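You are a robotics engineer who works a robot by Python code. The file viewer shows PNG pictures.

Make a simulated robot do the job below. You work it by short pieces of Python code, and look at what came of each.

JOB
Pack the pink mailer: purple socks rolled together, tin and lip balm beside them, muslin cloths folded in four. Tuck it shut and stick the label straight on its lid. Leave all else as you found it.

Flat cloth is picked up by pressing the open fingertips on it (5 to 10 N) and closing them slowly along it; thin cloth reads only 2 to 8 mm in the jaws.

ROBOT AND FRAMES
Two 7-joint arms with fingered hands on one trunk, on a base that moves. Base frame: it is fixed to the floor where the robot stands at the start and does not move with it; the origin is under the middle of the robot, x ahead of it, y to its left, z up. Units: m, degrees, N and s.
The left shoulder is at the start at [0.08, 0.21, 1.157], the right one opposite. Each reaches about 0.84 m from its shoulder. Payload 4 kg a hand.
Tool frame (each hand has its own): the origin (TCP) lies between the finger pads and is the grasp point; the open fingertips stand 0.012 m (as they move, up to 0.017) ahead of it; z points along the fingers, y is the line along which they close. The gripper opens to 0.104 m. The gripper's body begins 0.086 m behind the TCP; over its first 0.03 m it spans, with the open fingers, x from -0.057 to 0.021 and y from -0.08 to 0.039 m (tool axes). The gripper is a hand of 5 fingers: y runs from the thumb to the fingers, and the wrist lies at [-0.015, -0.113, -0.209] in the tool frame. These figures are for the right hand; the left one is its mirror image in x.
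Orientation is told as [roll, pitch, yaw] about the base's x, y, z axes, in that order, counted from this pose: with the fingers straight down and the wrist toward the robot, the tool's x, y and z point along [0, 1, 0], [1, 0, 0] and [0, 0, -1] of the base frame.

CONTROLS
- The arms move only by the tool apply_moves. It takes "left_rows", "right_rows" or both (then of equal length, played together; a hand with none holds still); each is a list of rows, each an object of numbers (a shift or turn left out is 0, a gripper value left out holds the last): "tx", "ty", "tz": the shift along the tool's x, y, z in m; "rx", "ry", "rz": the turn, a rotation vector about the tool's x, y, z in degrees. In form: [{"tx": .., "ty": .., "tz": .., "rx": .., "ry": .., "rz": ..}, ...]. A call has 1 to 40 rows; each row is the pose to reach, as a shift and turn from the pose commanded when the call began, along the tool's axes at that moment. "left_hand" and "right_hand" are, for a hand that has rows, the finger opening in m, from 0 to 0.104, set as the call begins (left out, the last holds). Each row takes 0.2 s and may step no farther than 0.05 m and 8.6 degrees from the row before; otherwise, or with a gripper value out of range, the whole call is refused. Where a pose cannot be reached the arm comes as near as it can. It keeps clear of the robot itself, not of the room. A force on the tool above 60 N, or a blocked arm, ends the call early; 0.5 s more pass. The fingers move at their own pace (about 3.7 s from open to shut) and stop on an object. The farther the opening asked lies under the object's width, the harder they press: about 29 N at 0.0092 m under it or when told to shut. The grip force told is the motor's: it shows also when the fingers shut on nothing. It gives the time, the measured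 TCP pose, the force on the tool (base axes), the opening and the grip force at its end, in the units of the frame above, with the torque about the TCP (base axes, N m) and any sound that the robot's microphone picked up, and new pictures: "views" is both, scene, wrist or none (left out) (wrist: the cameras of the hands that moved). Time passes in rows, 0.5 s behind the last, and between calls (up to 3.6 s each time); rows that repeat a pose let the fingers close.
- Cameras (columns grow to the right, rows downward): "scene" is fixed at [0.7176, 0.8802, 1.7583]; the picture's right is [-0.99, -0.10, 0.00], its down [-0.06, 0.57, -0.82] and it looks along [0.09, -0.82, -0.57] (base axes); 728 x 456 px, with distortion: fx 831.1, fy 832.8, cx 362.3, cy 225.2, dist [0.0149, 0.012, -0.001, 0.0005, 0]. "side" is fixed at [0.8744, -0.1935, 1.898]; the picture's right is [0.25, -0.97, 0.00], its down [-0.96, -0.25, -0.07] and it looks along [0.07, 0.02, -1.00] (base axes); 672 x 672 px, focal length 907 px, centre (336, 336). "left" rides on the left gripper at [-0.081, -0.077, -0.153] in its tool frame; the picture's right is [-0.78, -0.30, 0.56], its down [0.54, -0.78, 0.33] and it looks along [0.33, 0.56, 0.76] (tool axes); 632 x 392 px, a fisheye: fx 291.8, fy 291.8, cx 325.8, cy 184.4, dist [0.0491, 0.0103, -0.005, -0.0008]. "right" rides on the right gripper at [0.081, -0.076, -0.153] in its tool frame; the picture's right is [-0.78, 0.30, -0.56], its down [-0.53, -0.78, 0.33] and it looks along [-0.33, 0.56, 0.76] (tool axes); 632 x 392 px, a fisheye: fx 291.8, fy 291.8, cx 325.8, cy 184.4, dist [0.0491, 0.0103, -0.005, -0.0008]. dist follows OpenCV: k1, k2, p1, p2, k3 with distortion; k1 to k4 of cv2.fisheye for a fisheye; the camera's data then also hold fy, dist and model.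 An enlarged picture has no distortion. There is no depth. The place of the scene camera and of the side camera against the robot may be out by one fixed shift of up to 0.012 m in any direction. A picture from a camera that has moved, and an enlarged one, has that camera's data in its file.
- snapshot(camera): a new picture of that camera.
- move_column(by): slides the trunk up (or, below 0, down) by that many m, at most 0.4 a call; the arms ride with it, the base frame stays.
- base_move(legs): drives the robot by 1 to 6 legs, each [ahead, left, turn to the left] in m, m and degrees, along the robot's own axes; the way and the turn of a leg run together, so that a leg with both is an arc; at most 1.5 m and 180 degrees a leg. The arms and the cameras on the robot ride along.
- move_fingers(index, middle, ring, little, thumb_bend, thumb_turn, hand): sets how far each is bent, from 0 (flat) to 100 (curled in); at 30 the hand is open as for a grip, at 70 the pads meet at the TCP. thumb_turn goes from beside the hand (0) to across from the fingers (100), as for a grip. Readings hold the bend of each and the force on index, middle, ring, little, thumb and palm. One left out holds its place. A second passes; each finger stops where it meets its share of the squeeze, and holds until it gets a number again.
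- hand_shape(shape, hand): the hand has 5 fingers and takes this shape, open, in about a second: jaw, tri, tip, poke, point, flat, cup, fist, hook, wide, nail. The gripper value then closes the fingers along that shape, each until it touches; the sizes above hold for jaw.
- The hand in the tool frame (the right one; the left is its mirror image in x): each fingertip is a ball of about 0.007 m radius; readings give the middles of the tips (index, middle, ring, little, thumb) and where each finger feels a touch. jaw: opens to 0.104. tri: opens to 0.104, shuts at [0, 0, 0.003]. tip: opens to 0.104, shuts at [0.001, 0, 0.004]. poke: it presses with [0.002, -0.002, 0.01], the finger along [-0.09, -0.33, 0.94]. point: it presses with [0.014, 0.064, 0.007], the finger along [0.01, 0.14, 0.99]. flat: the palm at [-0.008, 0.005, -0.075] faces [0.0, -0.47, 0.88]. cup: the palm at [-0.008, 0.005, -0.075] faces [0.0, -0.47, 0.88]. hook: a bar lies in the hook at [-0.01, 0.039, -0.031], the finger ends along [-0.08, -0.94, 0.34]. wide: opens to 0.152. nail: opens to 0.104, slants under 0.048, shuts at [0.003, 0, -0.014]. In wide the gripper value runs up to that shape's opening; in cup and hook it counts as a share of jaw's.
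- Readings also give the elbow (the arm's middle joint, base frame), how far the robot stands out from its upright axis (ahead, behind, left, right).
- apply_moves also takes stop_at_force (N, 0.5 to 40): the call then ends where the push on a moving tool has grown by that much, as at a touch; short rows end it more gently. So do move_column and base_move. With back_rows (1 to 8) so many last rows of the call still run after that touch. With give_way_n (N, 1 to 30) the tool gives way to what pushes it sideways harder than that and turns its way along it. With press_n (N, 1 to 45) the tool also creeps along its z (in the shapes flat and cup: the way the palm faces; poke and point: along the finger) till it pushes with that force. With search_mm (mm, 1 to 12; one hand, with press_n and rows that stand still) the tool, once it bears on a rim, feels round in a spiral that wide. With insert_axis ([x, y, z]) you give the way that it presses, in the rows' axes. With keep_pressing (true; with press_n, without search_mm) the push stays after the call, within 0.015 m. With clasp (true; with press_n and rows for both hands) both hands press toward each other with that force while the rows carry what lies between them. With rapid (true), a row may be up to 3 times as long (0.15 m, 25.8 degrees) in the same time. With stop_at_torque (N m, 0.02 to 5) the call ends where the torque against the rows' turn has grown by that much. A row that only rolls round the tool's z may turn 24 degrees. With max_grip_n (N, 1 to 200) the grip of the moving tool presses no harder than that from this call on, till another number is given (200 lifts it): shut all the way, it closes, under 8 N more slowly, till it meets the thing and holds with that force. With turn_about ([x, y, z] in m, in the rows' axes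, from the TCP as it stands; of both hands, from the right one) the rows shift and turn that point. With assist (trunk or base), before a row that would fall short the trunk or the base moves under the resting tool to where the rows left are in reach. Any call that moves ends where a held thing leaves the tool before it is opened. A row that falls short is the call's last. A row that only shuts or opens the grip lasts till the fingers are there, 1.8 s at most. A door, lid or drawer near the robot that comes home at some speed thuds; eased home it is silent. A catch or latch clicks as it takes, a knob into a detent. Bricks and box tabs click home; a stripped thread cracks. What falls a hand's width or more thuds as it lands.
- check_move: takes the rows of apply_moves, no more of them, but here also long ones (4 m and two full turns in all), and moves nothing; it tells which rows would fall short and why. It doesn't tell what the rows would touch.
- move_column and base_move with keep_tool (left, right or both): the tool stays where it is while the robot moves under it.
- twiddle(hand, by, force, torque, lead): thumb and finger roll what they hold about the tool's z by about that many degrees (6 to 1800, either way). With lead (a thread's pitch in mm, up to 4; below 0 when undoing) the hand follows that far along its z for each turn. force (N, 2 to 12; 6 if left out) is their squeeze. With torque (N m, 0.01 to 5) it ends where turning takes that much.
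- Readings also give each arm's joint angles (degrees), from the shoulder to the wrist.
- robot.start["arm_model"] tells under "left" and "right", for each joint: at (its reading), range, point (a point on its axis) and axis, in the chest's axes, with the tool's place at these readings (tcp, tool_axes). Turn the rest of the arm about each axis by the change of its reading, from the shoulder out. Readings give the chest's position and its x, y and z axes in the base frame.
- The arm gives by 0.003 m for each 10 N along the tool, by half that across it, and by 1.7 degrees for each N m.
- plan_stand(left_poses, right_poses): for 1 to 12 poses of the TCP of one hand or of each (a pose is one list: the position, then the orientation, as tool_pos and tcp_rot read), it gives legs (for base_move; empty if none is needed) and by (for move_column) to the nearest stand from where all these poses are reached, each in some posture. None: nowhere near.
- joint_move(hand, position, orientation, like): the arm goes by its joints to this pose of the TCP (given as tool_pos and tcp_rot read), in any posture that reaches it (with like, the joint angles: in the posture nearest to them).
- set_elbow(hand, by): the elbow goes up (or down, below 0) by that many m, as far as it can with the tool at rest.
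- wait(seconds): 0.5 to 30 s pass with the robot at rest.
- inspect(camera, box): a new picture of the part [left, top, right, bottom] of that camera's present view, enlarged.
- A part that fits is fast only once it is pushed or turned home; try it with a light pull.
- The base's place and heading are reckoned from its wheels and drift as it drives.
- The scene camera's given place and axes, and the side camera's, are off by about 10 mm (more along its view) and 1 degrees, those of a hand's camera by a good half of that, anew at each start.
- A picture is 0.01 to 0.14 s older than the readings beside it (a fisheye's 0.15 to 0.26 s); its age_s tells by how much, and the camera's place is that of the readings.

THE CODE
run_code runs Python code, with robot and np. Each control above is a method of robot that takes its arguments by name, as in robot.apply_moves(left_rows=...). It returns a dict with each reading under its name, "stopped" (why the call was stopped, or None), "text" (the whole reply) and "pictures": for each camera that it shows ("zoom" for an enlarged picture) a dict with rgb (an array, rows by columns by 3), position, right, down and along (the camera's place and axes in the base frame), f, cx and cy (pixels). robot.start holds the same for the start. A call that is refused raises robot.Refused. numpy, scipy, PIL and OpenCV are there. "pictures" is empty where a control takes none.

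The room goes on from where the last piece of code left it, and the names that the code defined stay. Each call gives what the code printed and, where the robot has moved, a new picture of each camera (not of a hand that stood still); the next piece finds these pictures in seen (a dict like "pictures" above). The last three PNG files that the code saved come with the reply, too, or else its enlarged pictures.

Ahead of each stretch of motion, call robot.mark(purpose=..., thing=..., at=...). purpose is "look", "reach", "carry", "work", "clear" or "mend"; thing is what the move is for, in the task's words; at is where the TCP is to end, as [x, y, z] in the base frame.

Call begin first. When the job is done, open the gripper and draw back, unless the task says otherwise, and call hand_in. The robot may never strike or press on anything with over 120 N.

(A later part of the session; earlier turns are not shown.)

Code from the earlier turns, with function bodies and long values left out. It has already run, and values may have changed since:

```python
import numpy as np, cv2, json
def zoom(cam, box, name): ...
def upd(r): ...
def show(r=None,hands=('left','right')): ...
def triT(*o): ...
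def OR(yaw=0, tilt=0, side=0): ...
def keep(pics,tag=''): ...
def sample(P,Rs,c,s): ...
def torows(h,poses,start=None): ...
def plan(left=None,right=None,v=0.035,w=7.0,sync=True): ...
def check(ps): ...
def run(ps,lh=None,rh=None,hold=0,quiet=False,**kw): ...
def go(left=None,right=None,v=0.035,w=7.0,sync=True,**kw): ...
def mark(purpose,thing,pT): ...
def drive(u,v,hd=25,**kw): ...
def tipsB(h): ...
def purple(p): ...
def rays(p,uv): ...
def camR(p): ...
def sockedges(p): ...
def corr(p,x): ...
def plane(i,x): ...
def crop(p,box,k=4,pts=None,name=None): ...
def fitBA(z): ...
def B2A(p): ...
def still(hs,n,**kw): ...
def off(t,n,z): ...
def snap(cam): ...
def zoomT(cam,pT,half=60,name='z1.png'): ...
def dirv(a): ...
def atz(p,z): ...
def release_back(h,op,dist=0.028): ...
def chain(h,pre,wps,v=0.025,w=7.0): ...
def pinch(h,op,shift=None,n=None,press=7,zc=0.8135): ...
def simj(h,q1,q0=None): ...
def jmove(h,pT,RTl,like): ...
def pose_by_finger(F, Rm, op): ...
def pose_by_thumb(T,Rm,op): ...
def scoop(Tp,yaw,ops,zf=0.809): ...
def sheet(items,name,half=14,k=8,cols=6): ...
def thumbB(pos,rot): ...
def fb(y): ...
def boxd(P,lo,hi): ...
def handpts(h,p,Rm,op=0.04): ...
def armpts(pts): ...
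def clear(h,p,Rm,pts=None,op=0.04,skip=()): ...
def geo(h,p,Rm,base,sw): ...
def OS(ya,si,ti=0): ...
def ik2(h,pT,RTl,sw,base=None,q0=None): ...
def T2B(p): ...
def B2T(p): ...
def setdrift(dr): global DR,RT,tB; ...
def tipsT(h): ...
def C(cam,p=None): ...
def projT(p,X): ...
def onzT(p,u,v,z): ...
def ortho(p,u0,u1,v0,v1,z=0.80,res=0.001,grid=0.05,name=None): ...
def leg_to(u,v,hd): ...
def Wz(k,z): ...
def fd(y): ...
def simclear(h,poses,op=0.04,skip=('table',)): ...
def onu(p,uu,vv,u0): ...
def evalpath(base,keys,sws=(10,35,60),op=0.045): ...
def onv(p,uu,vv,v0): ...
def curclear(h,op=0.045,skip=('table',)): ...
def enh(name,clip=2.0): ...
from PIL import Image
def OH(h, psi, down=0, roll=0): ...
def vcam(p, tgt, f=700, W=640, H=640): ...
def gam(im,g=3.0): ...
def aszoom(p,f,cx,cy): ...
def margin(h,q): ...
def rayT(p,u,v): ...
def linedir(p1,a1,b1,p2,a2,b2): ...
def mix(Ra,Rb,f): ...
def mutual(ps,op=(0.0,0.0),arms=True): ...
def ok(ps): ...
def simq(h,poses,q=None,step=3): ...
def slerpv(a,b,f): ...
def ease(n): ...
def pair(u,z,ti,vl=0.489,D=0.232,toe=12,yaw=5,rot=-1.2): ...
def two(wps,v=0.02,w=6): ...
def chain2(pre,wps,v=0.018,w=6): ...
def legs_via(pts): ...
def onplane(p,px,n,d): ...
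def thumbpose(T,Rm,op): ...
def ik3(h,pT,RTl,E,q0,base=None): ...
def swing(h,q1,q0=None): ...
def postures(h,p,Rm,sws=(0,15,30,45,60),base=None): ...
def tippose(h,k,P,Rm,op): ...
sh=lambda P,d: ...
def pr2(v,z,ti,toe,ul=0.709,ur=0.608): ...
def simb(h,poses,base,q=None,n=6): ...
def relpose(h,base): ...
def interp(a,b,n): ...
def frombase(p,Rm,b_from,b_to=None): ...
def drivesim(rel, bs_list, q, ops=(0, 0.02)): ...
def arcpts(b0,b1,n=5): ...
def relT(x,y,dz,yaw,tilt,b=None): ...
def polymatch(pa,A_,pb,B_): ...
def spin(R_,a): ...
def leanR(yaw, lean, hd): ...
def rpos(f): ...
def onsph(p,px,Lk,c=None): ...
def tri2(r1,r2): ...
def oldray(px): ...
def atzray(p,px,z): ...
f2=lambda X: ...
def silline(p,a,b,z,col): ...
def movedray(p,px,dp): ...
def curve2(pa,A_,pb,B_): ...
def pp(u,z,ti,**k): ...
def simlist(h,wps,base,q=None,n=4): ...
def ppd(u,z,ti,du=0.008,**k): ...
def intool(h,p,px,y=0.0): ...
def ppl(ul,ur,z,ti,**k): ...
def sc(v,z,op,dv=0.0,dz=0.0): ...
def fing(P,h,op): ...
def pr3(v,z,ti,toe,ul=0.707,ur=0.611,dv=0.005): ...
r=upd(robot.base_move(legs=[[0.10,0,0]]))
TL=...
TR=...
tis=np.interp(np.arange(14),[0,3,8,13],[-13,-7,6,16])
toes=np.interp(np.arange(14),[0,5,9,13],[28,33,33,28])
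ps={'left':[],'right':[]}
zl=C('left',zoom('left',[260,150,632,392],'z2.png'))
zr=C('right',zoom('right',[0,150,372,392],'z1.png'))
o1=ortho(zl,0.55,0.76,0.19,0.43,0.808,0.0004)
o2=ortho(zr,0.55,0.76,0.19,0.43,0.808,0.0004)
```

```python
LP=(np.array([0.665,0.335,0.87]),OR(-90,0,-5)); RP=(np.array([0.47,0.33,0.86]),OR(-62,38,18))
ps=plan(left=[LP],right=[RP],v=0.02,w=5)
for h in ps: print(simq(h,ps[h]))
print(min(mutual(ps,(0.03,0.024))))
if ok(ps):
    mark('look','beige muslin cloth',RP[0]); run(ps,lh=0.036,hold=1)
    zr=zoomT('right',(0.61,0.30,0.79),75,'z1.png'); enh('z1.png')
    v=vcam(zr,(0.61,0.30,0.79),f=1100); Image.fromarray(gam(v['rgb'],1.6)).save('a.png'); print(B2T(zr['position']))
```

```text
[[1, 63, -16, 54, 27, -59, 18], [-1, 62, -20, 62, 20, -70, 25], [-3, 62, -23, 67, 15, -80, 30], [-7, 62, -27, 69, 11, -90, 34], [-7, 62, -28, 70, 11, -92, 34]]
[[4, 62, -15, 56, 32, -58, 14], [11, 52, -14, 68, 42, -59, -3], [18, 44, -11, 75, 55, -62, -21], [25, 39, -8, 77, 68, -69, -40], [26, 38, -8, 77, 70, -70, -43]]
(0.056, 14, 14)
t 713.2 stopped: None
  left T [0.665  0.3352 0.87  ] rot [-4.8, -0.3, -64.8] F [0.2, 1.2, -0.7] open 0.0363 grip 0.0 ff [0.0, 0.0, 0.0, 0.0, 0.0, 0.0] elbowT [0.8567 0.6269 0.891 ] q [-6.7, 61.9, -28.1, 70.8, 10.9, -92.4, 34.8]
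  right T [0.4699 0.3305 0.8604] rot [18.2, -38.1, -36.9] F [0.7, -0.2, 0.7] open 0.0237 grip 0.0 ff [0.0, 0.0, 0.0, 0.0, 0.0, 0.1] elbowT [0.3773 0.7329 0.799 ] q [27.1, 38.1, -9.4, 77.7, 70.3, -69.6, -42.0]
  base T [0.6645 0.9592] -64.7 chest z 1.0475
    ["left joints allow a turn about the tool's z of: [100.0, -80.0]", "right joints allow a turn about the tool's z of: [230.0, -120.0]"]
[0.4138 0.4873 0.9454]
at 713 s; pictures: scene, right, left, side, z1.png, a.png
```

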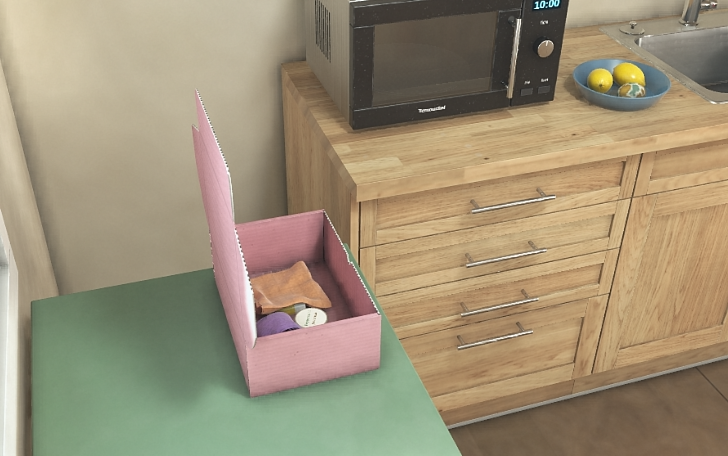

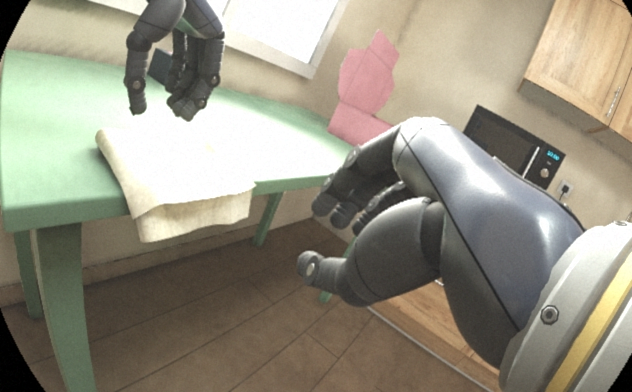

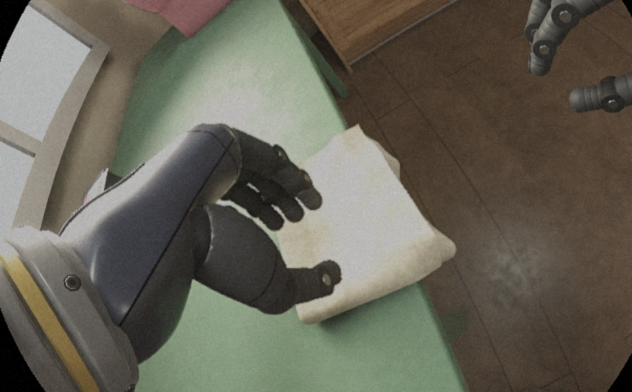

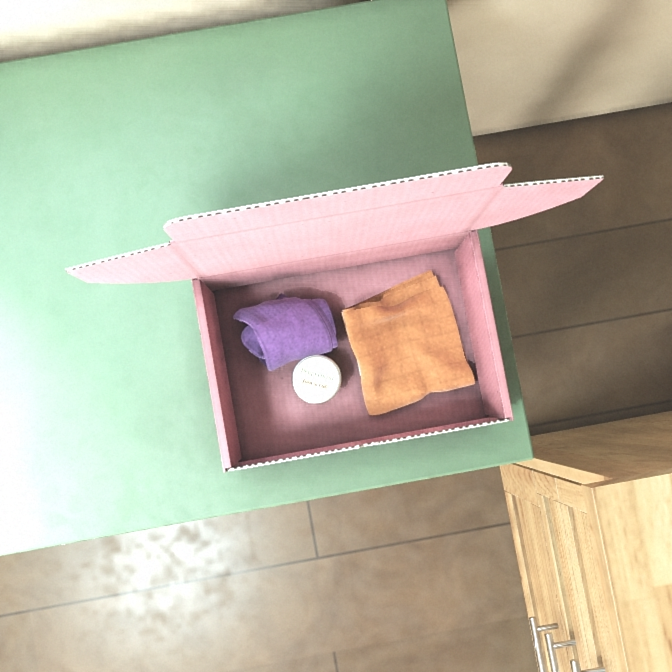

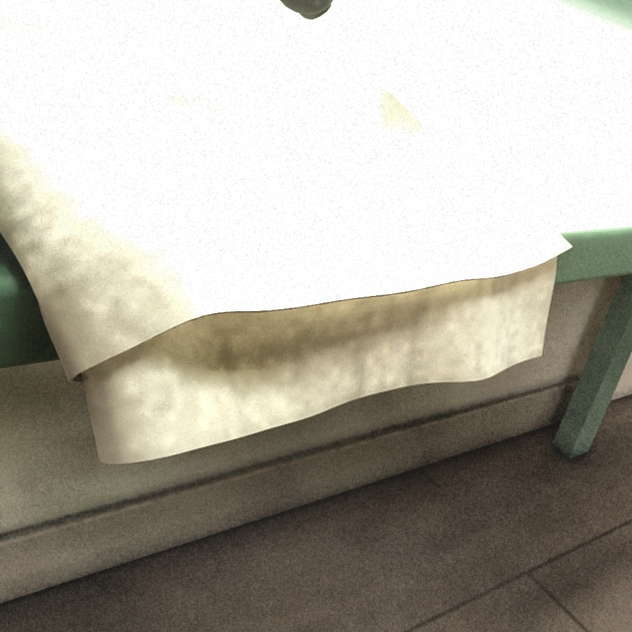

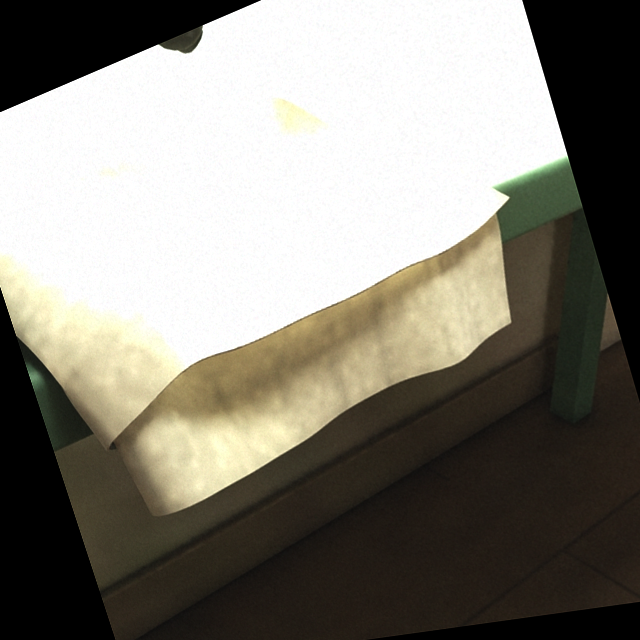

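```python
zl=zoomT('left',(0.655,0.31,0.805),105,'z2.png'); enh('z2.png',3)
zq=C('right',zoom('right',[85,110,165,190],'z3.png')); Image.fromarray(gam(zq['rgb'],2)).save('z3.png')
zq2=C('right',zoom('right',[170,105,270,205],'z1.png')); Image.fromarray(gam(zq2['rgb'],4)).save('z1.png')
print(B2T(zl['position']))
```

```text
[0.593  0.4158 1.0271]
at 713 s; pictures: z2.png, z3.png, z1.png
```

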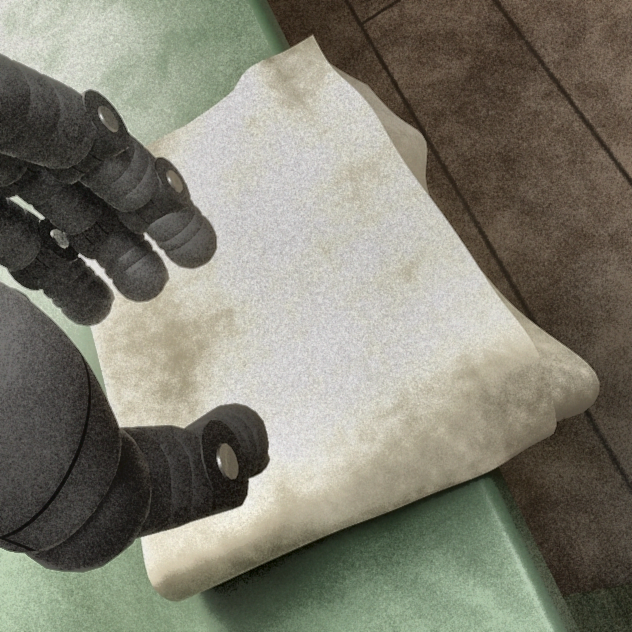

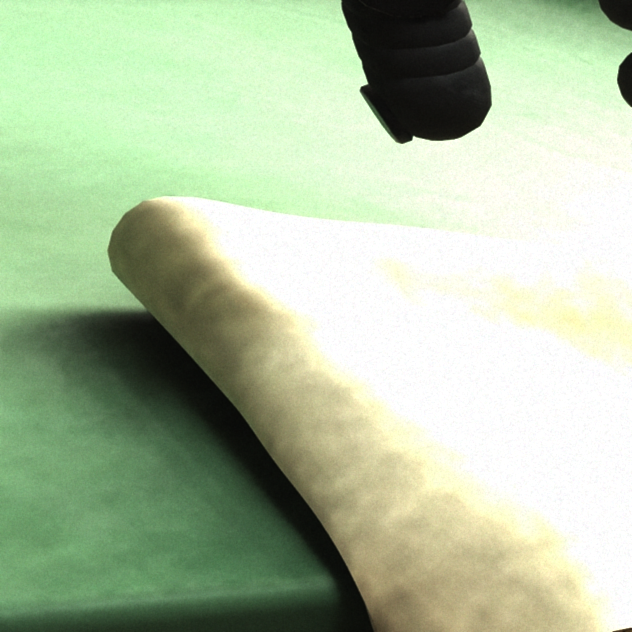

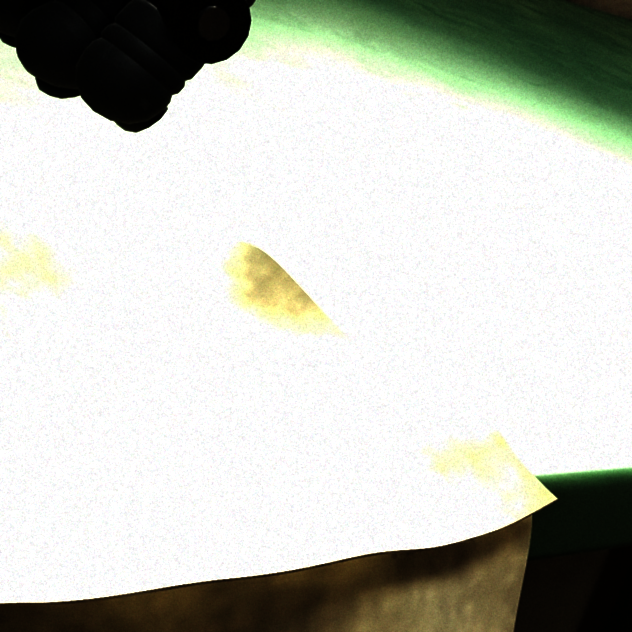

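```python
print('L4 corner',triT((zl,313,36),(zr,572,245)),triT((zl,313,36),(zq2,557,498)))
print('fold far end apex',triT((zl,175,600),(zq,108,255)),'top',triT((zl,152,575),(zq,160,197)))
for px in [(160,197),(220,203),(300,215),(420,228)]: print(px,onplane(zq,px,np.array([1.,0,0]),0.722).round(4))
print('L3 corner',[onplane(zr,(542,355),np.array([1.,0,0]),u).round(3) for u in(0.60,0.61)],'L3 fold corner',triT((zl,598,395),(zr,110,462)),'L4 fold corner',triT((zl,553,432),(zr,70,378)))
print('table',onzT(zq,330,592,0.8),onzT(zl,497,470,0.8),tipsT('left').round(4),projT(zq,tipsT('left')[4]))
```

```text
L4 corner (array([0.6118, 0.2149, 0.8014]), [0.0014, 0.0014]) (array([0.6119, 0.2147, 0.8011]), [0.0014, 0.0014])
fold far end apex (array([0.727 , 0.3755, 0.8068]), [0.0008, 0.0008]) top (array([0.7247, 0.3698, 0.8197]), [0.0002, 0.0002])
(160, 197) [0.722  0.3706 0.8207]
(220, 203) [0.722  0.362  0.8207]
(300, 215) [0.722  0.3496 0.8199]
(420, 228) [0.722  0.3291 0.8196]
L3 corner [array([0.6  , 0.221, 0.762]), array([0.61 , 0.207, 0.752])] L3 fold corner (array([0.5938, 0.3685, 0.7689]), [0.0012, 0.0012]) L4 fold corner (array([0.609 , 0.3738, 0.7833]), [0.0001, 0.0001])
table [0.6231 0.3816 0.8   ] [0.6256 0.3795 0.8   ] [[0.6591 0.3104 0.8663]
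 [0.6748 0.3103 0.865 ]
 [0.6923 0.3089 0.8672]
 [0.7084 0.308  0.8784]
 [0.6642 0.3613 0.8666]] [[430.9144  91.7093]]
at 713 s; pictures: none, as the robot has not moved
```

```python
Rs_=OR(-90,-16,-6)
def mp(u,v,z): return tippose('left',1,(u,v,z),Rs_,0.036)
dn=plan(left=[mp(0.686,0.316,0.84),mp(0.686,0.316,0.8235)],v=0.012,w=5)['left']
seq=dn+[mp(0.686-0.008*f,0.316+0.026*f,0.8235) for f in ease(7)]
X,_=handpts('left',*seq[-1],0.036); print(X[:5].round(4))
ps={'left':seq}; print(simq('left',seq))
if ok(ps):
    mark('mend','beige muslin cloth',seq[-1][0]); run(ps,hold=1)
    print(tipsT('left').round(4))
    zr=zoomT('right',(0.63,0.30,0.80),90,'z1.png'); Image.fromarray(gam(zr['rgb'],2)).save('z1.png'); zl=zoomT('left',(0.655,0.31,0.805),125,'z2.png'); enh('z2.png',2)
    o1=ortho(zl,0.55,0.76,0.19,0.43,0.812,0.0004); Image.fromarray(o1).save('a.png')
```

```text
[[0.6611 0.3415 0.8252]
 [0.678  0.342  0.8235]
 [0.6953 0.3414 0.8256]
 [0.7117 0.338  0.8375]
 [0.6672 0.3895 0.8393]]
[[-7, 63, -27, 68, 12, -93, 34], [-8, 69, -23, 53, 19, -97, 30], [-8, 67, -24, 54, 18, -96, 31], [-8, 65, -24, 58, 18, -98, 32], [-8, 64, -24, 61, 18, -100, 33], [-8, 64, -24, 61, 18, -100, 33]]
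t 716.3 stopped: None
  left T [0.667  0.3652 0.8352] rot [-6.3, 15.9, -65.1] F [-0.2, -0.3, 0.8] open 0.0363 grip 0.0 ff [0.0, 0.0, 0.0, 0.0, 0.1, 0.0] elbowT [0.8478 0.6245 0.896 ] q [-8.3, 63.2, -23.7, 62.4, 17.6, -100.1, 33.0]
  base T [0.6645 0.9592] -64.7 chest z 1.0475
    ["left joints allow a turn about the tool's z of: [90.0, -70.0]"]
[[0.661  0.3423 0.8249]
 [0.6766 0.3426 0.8232]
 [0.6942 0.3407 0.8245]
 [0.7105 0.3367 0.8346]
 [0.6663 0.3912 0.8392]]
at 716 s; pictures: scene, left, side, z1.png, z2.png, a.png
```

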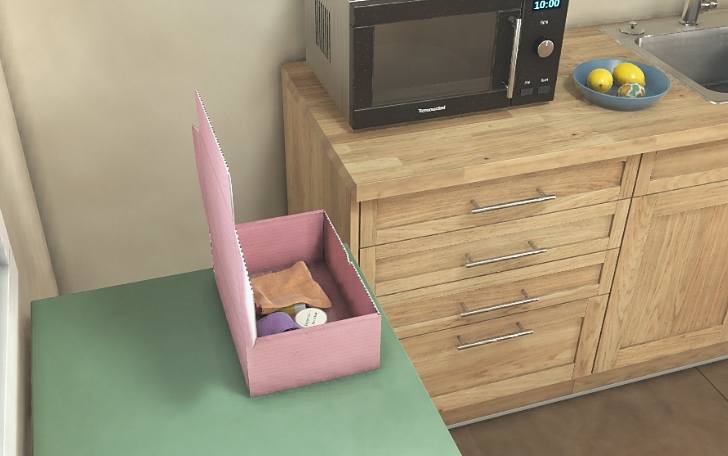

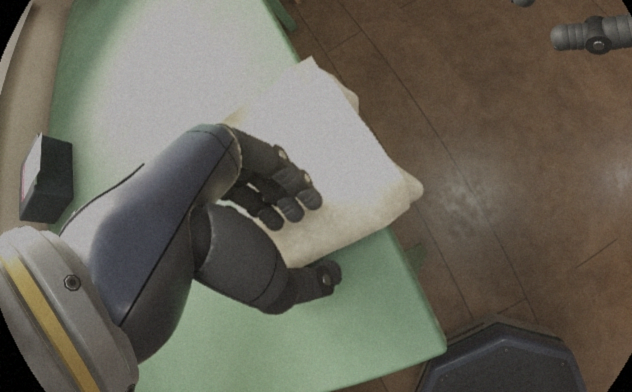

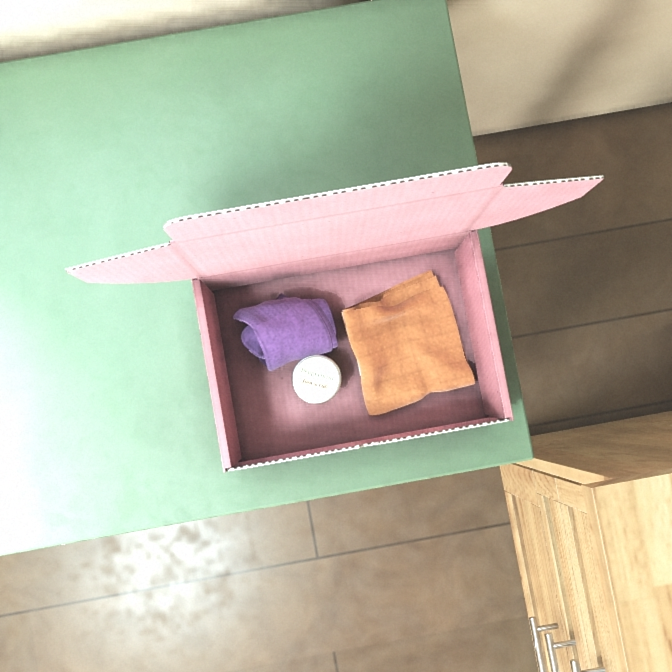

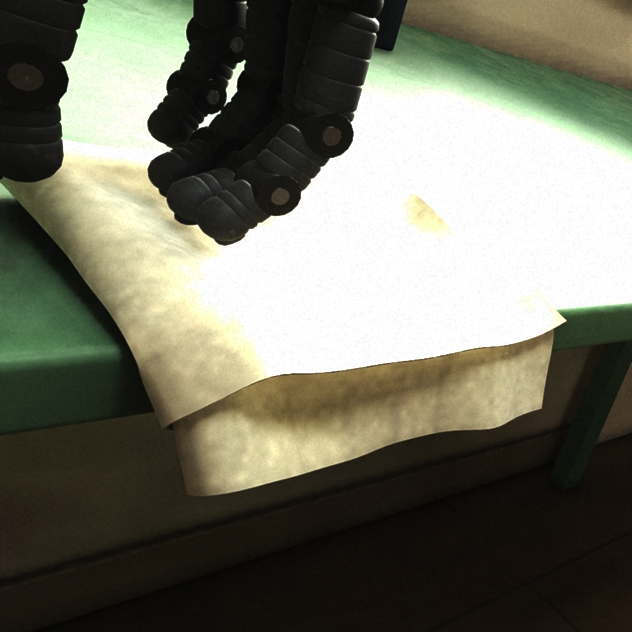

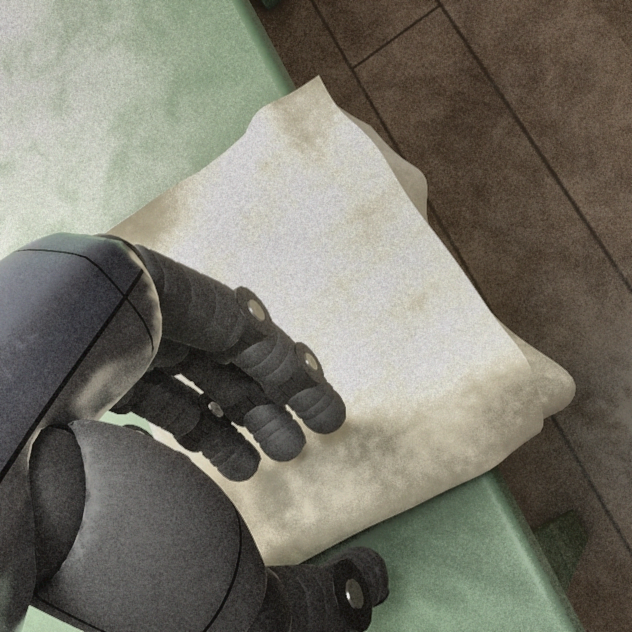

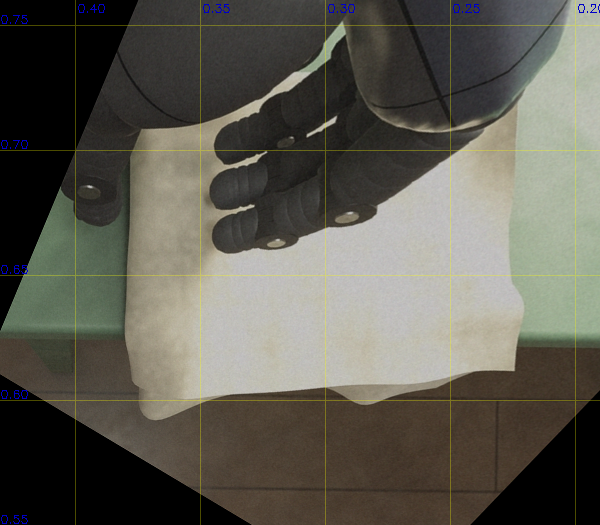

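```python
import inspect as _I
names=['upd','show','T2B','B2T','setdrift','OR','OS','OH','poseT','tipsT','plan','check','ok','run','go','still','chain','chain2','two','thumbpose','tippose','mark','legs_via','jmove','simq','simb','frombase','relpose','relT','drivesim','margin','clear','simclear','chestT','snap','zoom','zoomT','ortho','gam','projT','onzT','triT','tri2','drive','mp']
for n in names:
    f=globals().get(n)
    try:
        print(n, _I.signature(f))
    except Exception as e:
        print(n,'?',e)
show()
```

```text
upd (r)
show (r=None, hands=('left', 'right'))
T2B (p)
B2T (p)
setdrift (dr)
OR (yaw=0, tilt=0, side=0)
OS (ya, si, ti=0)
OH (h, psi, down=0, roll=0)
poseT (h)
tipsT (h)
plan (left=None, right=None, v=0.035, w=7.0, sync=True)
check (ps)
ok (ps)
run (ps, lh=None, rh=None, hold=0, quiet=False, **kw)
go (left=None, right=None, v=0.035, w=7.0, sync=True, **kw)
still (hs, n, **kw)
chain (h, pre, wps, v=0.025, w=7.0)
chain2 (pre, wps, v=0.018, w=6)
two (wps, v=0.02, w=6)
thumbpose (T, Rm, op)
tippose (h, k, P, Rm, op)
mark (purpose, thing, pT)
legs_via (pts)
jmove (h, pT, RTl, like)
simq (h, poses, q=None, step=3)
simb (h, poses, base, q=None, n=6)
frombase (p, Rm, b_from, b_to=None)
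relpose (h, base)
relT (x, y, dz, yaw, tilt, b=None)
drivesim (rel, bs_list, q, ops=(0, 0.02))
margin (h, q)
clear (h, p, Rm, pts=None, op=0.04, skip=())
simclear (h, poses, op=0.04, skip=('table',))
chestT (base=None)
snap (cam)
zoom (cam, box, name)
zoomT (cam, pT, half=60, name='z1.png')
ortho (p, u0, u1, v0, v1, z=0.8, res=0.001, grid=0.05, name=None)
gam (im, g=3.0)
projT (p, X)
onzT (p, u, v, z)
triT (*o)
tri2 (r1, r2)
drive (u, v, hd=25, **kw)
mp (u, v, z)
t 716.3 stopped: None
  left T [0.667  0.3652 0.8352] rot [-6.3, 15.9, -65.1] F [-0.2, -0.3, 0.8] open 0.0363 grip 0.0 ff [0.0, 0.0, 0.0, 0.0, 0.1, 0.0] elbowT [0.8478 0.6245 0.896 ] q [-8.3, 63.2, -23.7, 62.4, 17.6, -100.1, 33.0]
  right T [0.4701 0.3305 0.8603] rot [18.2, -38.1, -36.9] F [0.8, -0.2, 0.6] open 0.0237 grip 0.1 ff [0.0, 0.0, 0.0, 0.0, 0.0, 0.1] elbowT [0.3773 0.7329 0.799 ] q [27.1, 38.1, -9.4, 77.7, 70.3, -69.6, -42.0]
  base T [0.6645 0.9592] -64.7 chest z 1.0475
at 716 s; pictures: none, as the robot has not moved
```

```python
pL=snap('left'); pR=snap('right')
Image.fromarray(pL['rgb']).resize((1264,784),Image.LANCZOS).save('a.png')
Image.fromarray(gam(pR['rgb'],2.5)).resize((1264,784),Image.LANCZOS).save('b.png')
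ortho(pL,0.55,0.80,0.17,0.47,z=0.818,res=0.0004,grid=0.02,name='c.png')
```

```text
at 716 s; pictures: a.png, b.png, c.png
```

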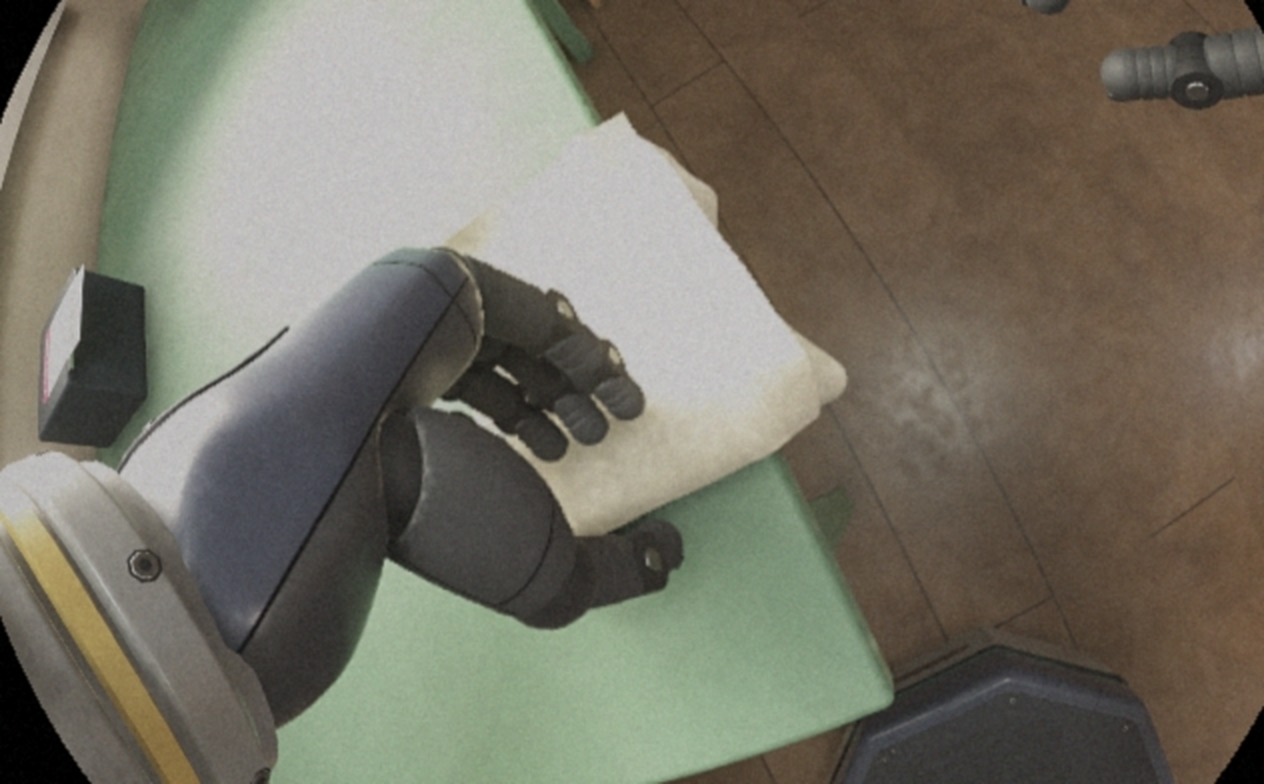

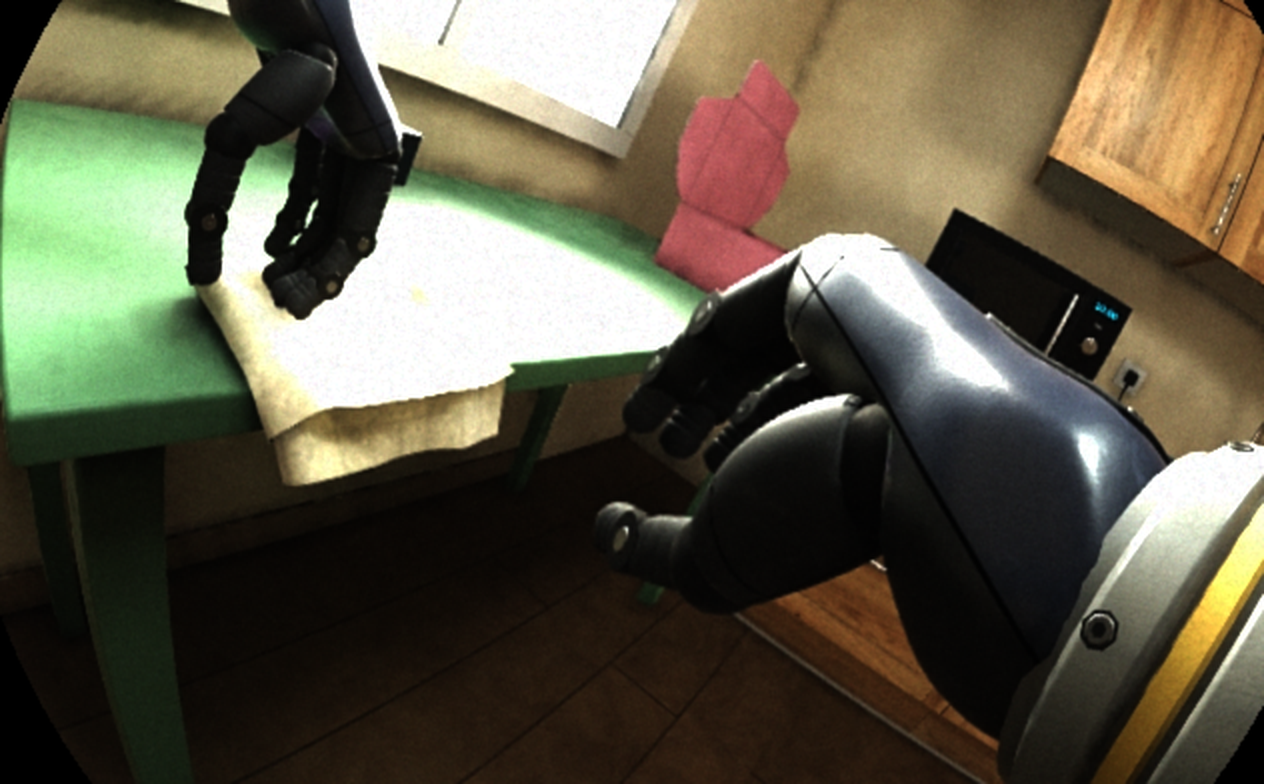

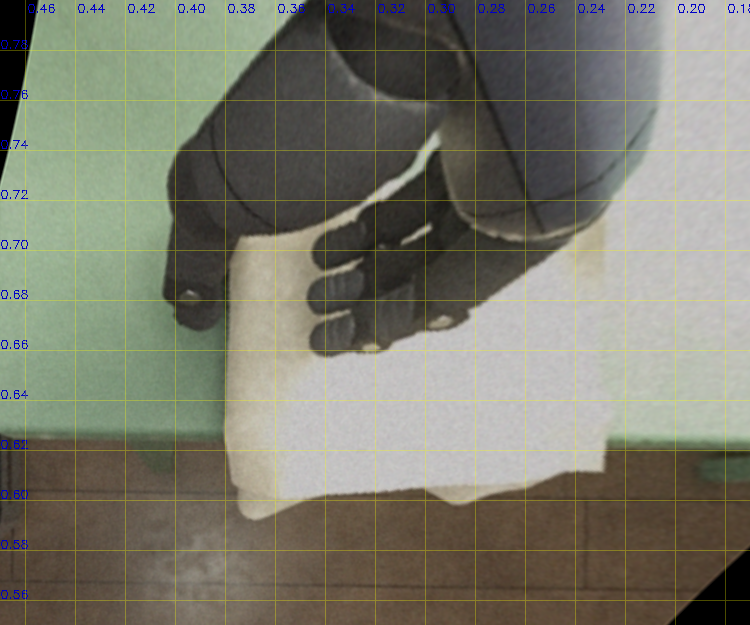

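```python
print(np.round(tipsT('left'),4))
mark('mend','beige muslin cloth',mp(0.667,0.365,0.8195)[0])
ps=plan(left=[mp(0.677,0.343,0.8195)],v=0.002)
print(len(ps['left']))
if ok(ps): run(ps,hold=1)
print(np.round(tipsT('left'),4))
```

```text
[[0.661  0.3423 0.8249]
 [0.6766 0.3426 0.8232]
 [0.6942 0.3407 0.8245]
 [0.7105 0.3367 0.8346]
 [0.6663 0.3912 0.8392]]
2
t 717.0 stopped: None
  left T [0.6662 0.3652 0.831 ] rot [-5.5, 16.3, -64.4] F [-0.4, -0.1, 0.7] open 0.0363 grip 0.1 ff [0.0, 0.0, 0.0, 0.0, 0.0, 0.1] elbowT [0.8456 0.6244 0.896 ] q [-8.7, 63.3, -24.0, 61.6, 17.1, -100.1, 33.5]
  base T [0.6645 0.9592] -64.7 chest z 1.0474
    ["left joints allow a turn about the tool's z of: [90.0, -70.0]"]
[[0.6605 0.3424 0.8204]
 [0.6762 0.3428 0.819 ]
 [0.6937 0.3411 0.8205]
 [0.71   0.3371 0.8308]
 [0.6652 0.3911 0.8352]]
at 717 s; pictures: scene, left, side
```

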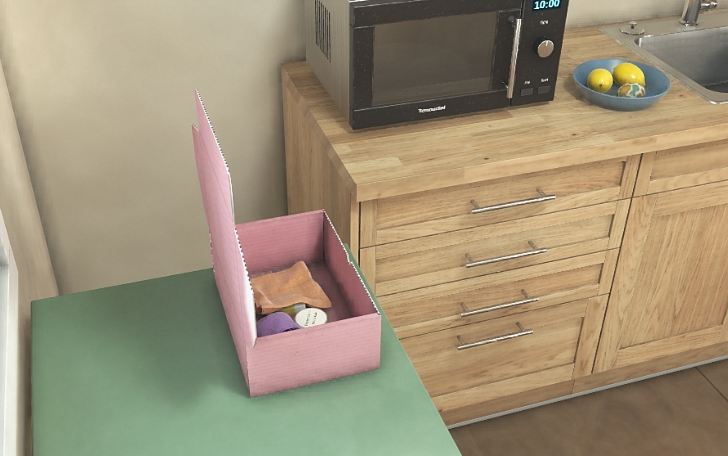

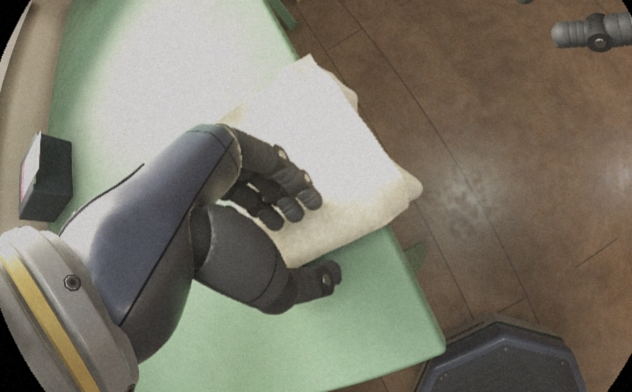

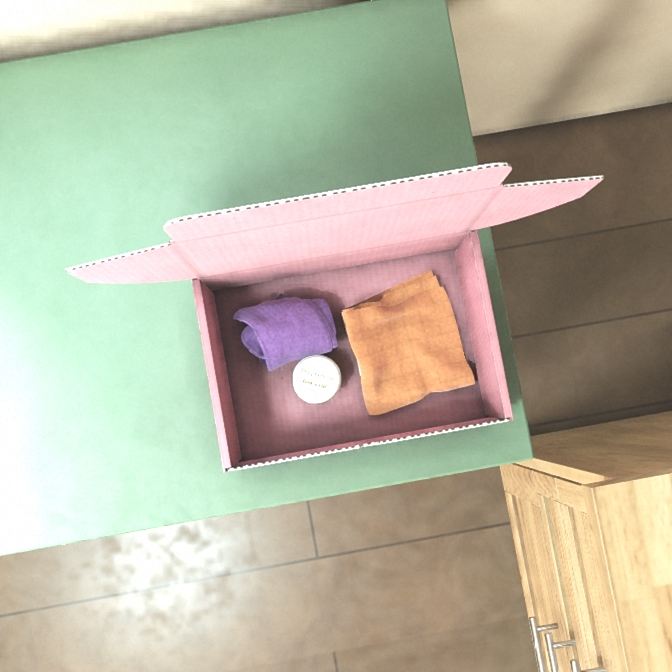

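```python
mark('mend','beige muslin cloth',mp(0.668,0.363,0.8185)[0])
ps=plan(left=[mp(0.668,0.363,0.8185)],v=0.004)
print(len(ps['left']))
if ok(ps): run(ps,hold=1)
print(np.round(tipsT('left'),4))
pL=snap('left'); pR=snap('right')
Image.fromarray(pL['rgb']).resize((1264,784),Image.LANCZOS).save('a.png')
z=zoom('right',[60,100,300,280],'b.png'); Image.fromarray(gam(z['rgb'],2.5)).save('b.png')
ortho(pL,0.55,0.80,0.17,0.47,z=0.818,res=0.0004,grid=0.02,name='c.png')
```

```text
7
t 718.8 stopped: None
  left T [0.6579 0.3862 0.8304] rot [-6.1, 15.9, -64.9] F [-1.7, 0.0, 0.9] open 0.0363 grip 0.1 ff [0.0, 0.0, 0.0, 0.0, 0.1, 0.0] elbowT [0.8486 0.6308 0.884 ] q [-8.4, 60.7, -25.6, 67.6, 17.9, -102.4, 36.1]
  base T [0.6645 0.9592] -64.7 chest z 1.0465
    ["left joints allow a turn about the tool's z of: [100.0, -70.0]"]
[[0.652  0.3634 0.8201]
 [0.6676 0.3637 0.8184]
 [0.6852 0.3619 0.8198]
 [0.7015 0.3579 0.8299]
 [0.6571 0.4122 0.8344]]
at 719 s; pictures: scene, left, side, a.png, b.png, c.png
```

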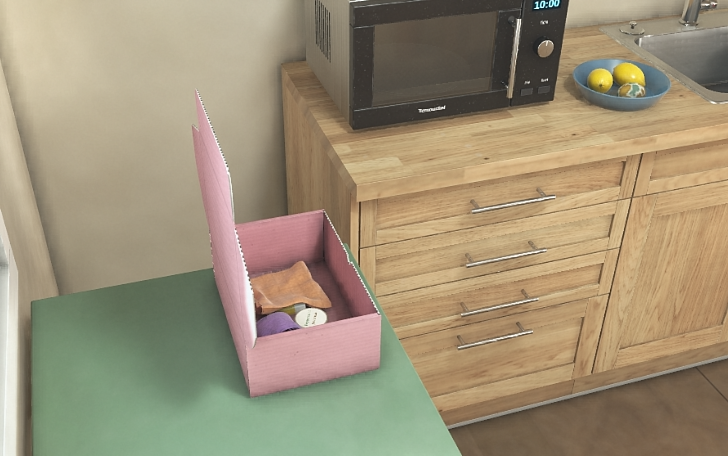

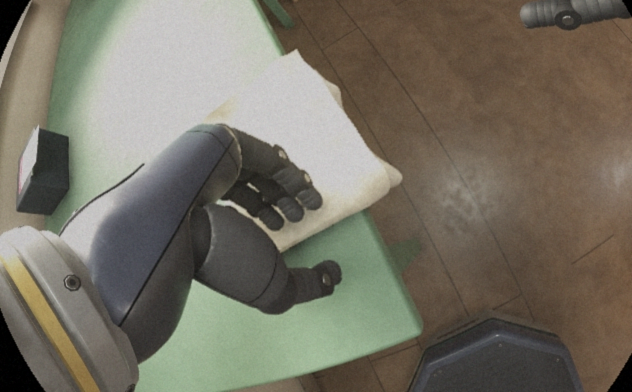

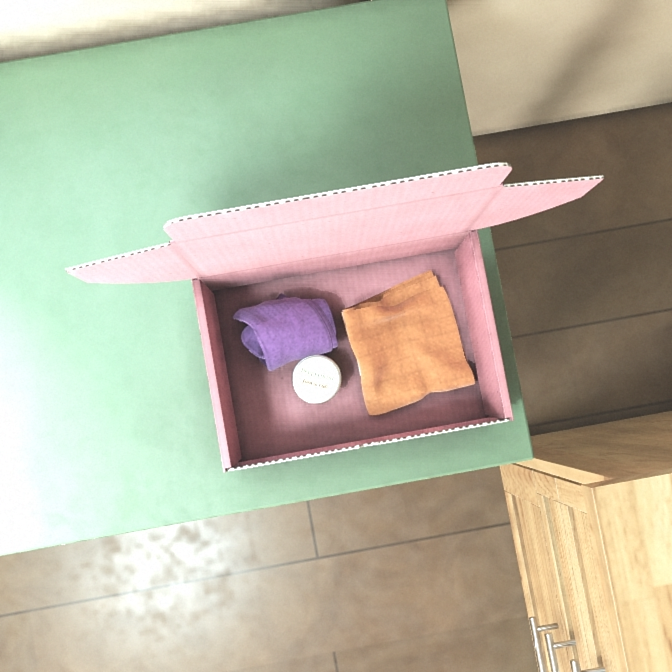

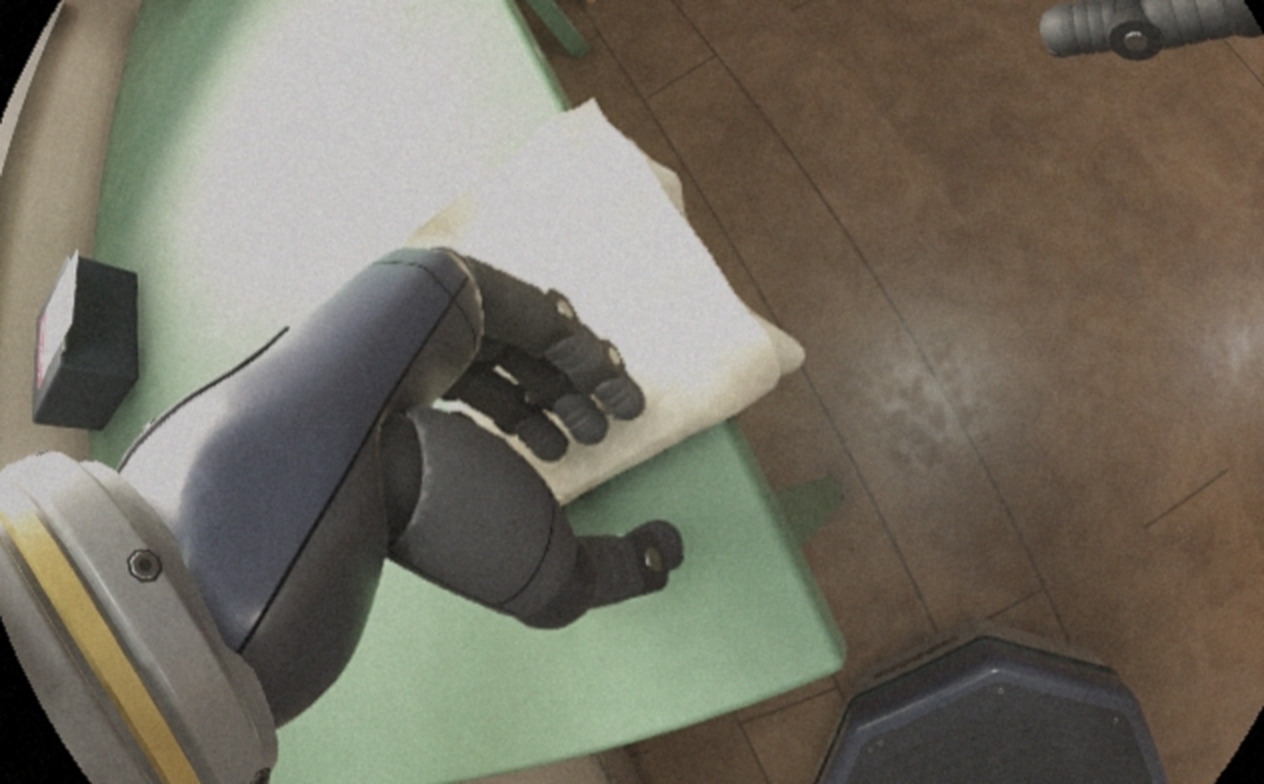

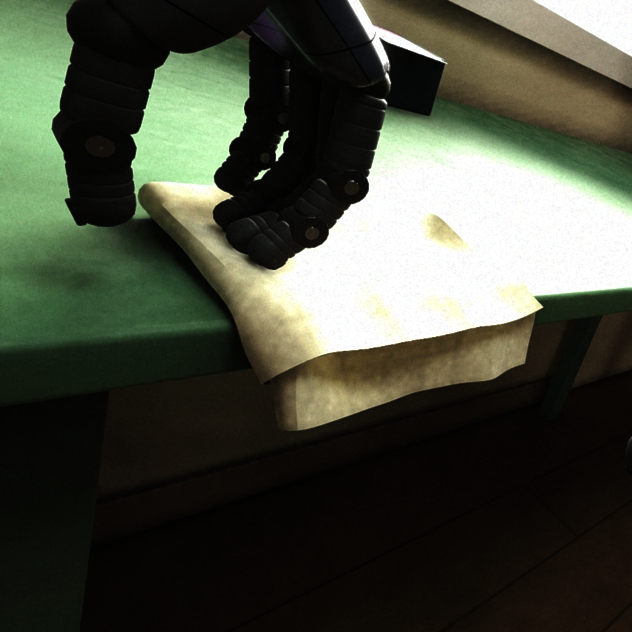

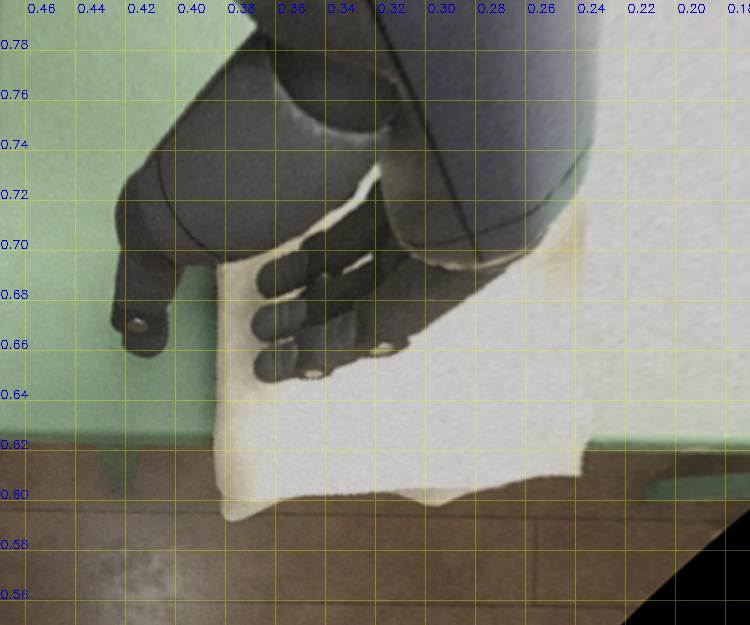

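```python
print(B2T(pL['position']),B2T(pR['position']))
zl=C('left',zoom('left',[270,30,430,190],'a.png')); zr=C('right',zoom('right',[140,190,280,280],'b.png')); Image.fromarray(gam(zr['rgb'],2.5)).save('b.png')
print(zl['rgb'].shape,zr['rgb'].shape)
```

```text
[0.5897 0.4195 1.0054] [0.4139 0.4873 0.9453]
(632, 632, 3) (632, 632, 3)
at 719 s; pictures: a.png, b.png
```

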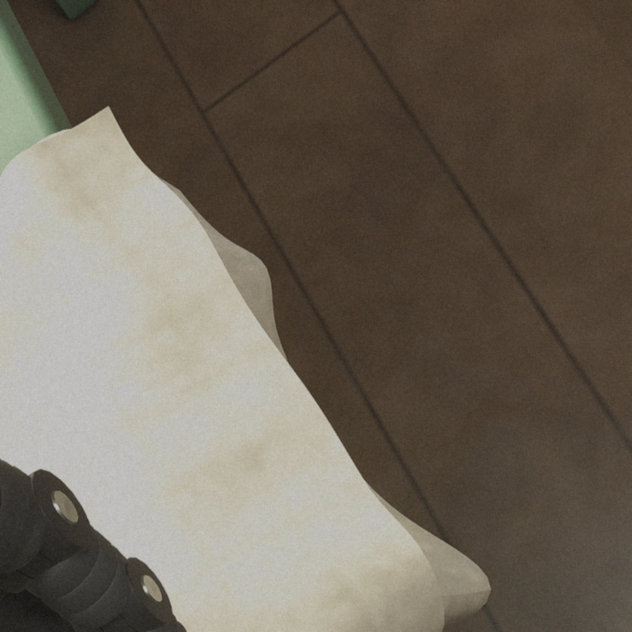

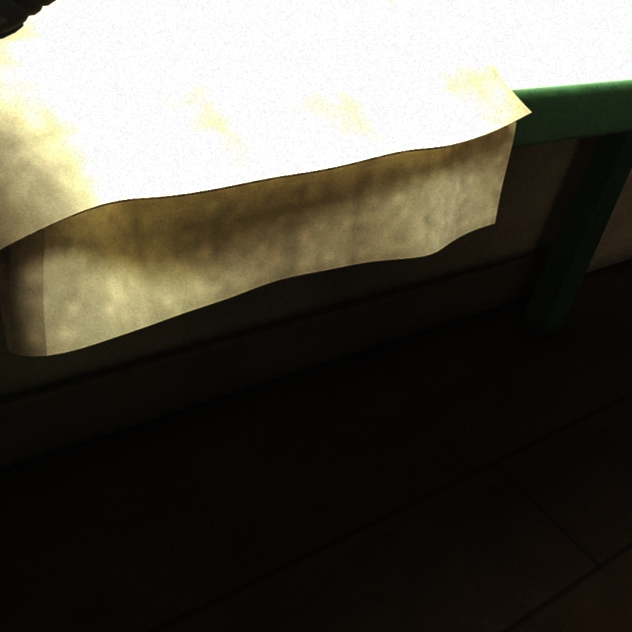

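```python
print('corner',triT((zl,108,107),(zr,531,112)))
curve2(zl,[(160,180),(205,228),(285,360),(365,480),(420,548)],zr,[(531,112),(480,138),(450,147),(400,154),(300,176),(200,194),(115,202),(60,220),(0,248)])
print('L3'); curve2(zl,[(265,262),(490,588)],zr,[(496,223),(460,236),(435,254),(350,265),(290,279),(150,330),(50,355),(15,350)])
for px in [(514,92),(630,82)]: print(onzT(zr,*px,0.80))
for px in [(70,126),(10,15)]: print(onzT(zl,*px,0.80))
```

```text
corner (array([0.6117, 0.2187, 0.7977]), [0.0011, 0.0011])
(160, 180) [[0.61, 0.242, 0.791]]
(205, 228) [[0.606, 0.263, 0.793]]
(285, 360) [[0.606, 0.304, 0.792]]
(365, 480) [[0.603, 0.34, 0.793]]
(420, 548) [[0.601, 0.361, 0.796]]
L3
(265, 262) [[0.6, 0.258, 0.758]]
(490, 588) [[0.593, 0.369, 0.766]]
[0.6212 0.217  0.8   ]
[0.6199 0.1552 0.8   ]
[0.6226 0.2196 0.8   ]
[0.6226 0.1778 0.8   ]
at 719 s; pictures: none, as the robot has not moved
```

```python
mark('work','beige muslin cloth',mp(0.650,0.363,0.813)[0])
ps=plan(left=[mp(0.668,0.363,0.8125)],v=0.002)
if ok(ps): run(ps,hold=1)
print(np.round(tipsT('left'),4))
```

```text
t 720.1 stopped: None
  left T [0.6574 0.3856 0.8239] rot [-6.1, 16.0, -64.9] F [-1.3, 0.0, 0.9] open 0.0363 grip 0.0 ff [0.1, 0.1, 0.0, 0.0, 0.0, 0.0] elbowT [0.8485 0.633  0.881 ] q [-8.4, 60.1, -25.7, 67.4, 17.7, -101.5, 36.0]
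  base T [0.6645 0.9592] -64.7 chest z 1.0465
    ["left joints allow a turn about the tool's z of: [100.0, -70.0]"]
[[0.6514 0.3628 0.8135]
 [0.667  0.3631 0.8119]
 [0.6846 0.3613 0.8133]
 [0.701  0.3573 0.8234]
 [0.6566 0.4116 0.828 ]]
at 720 s; pictures: scene, left, side
```

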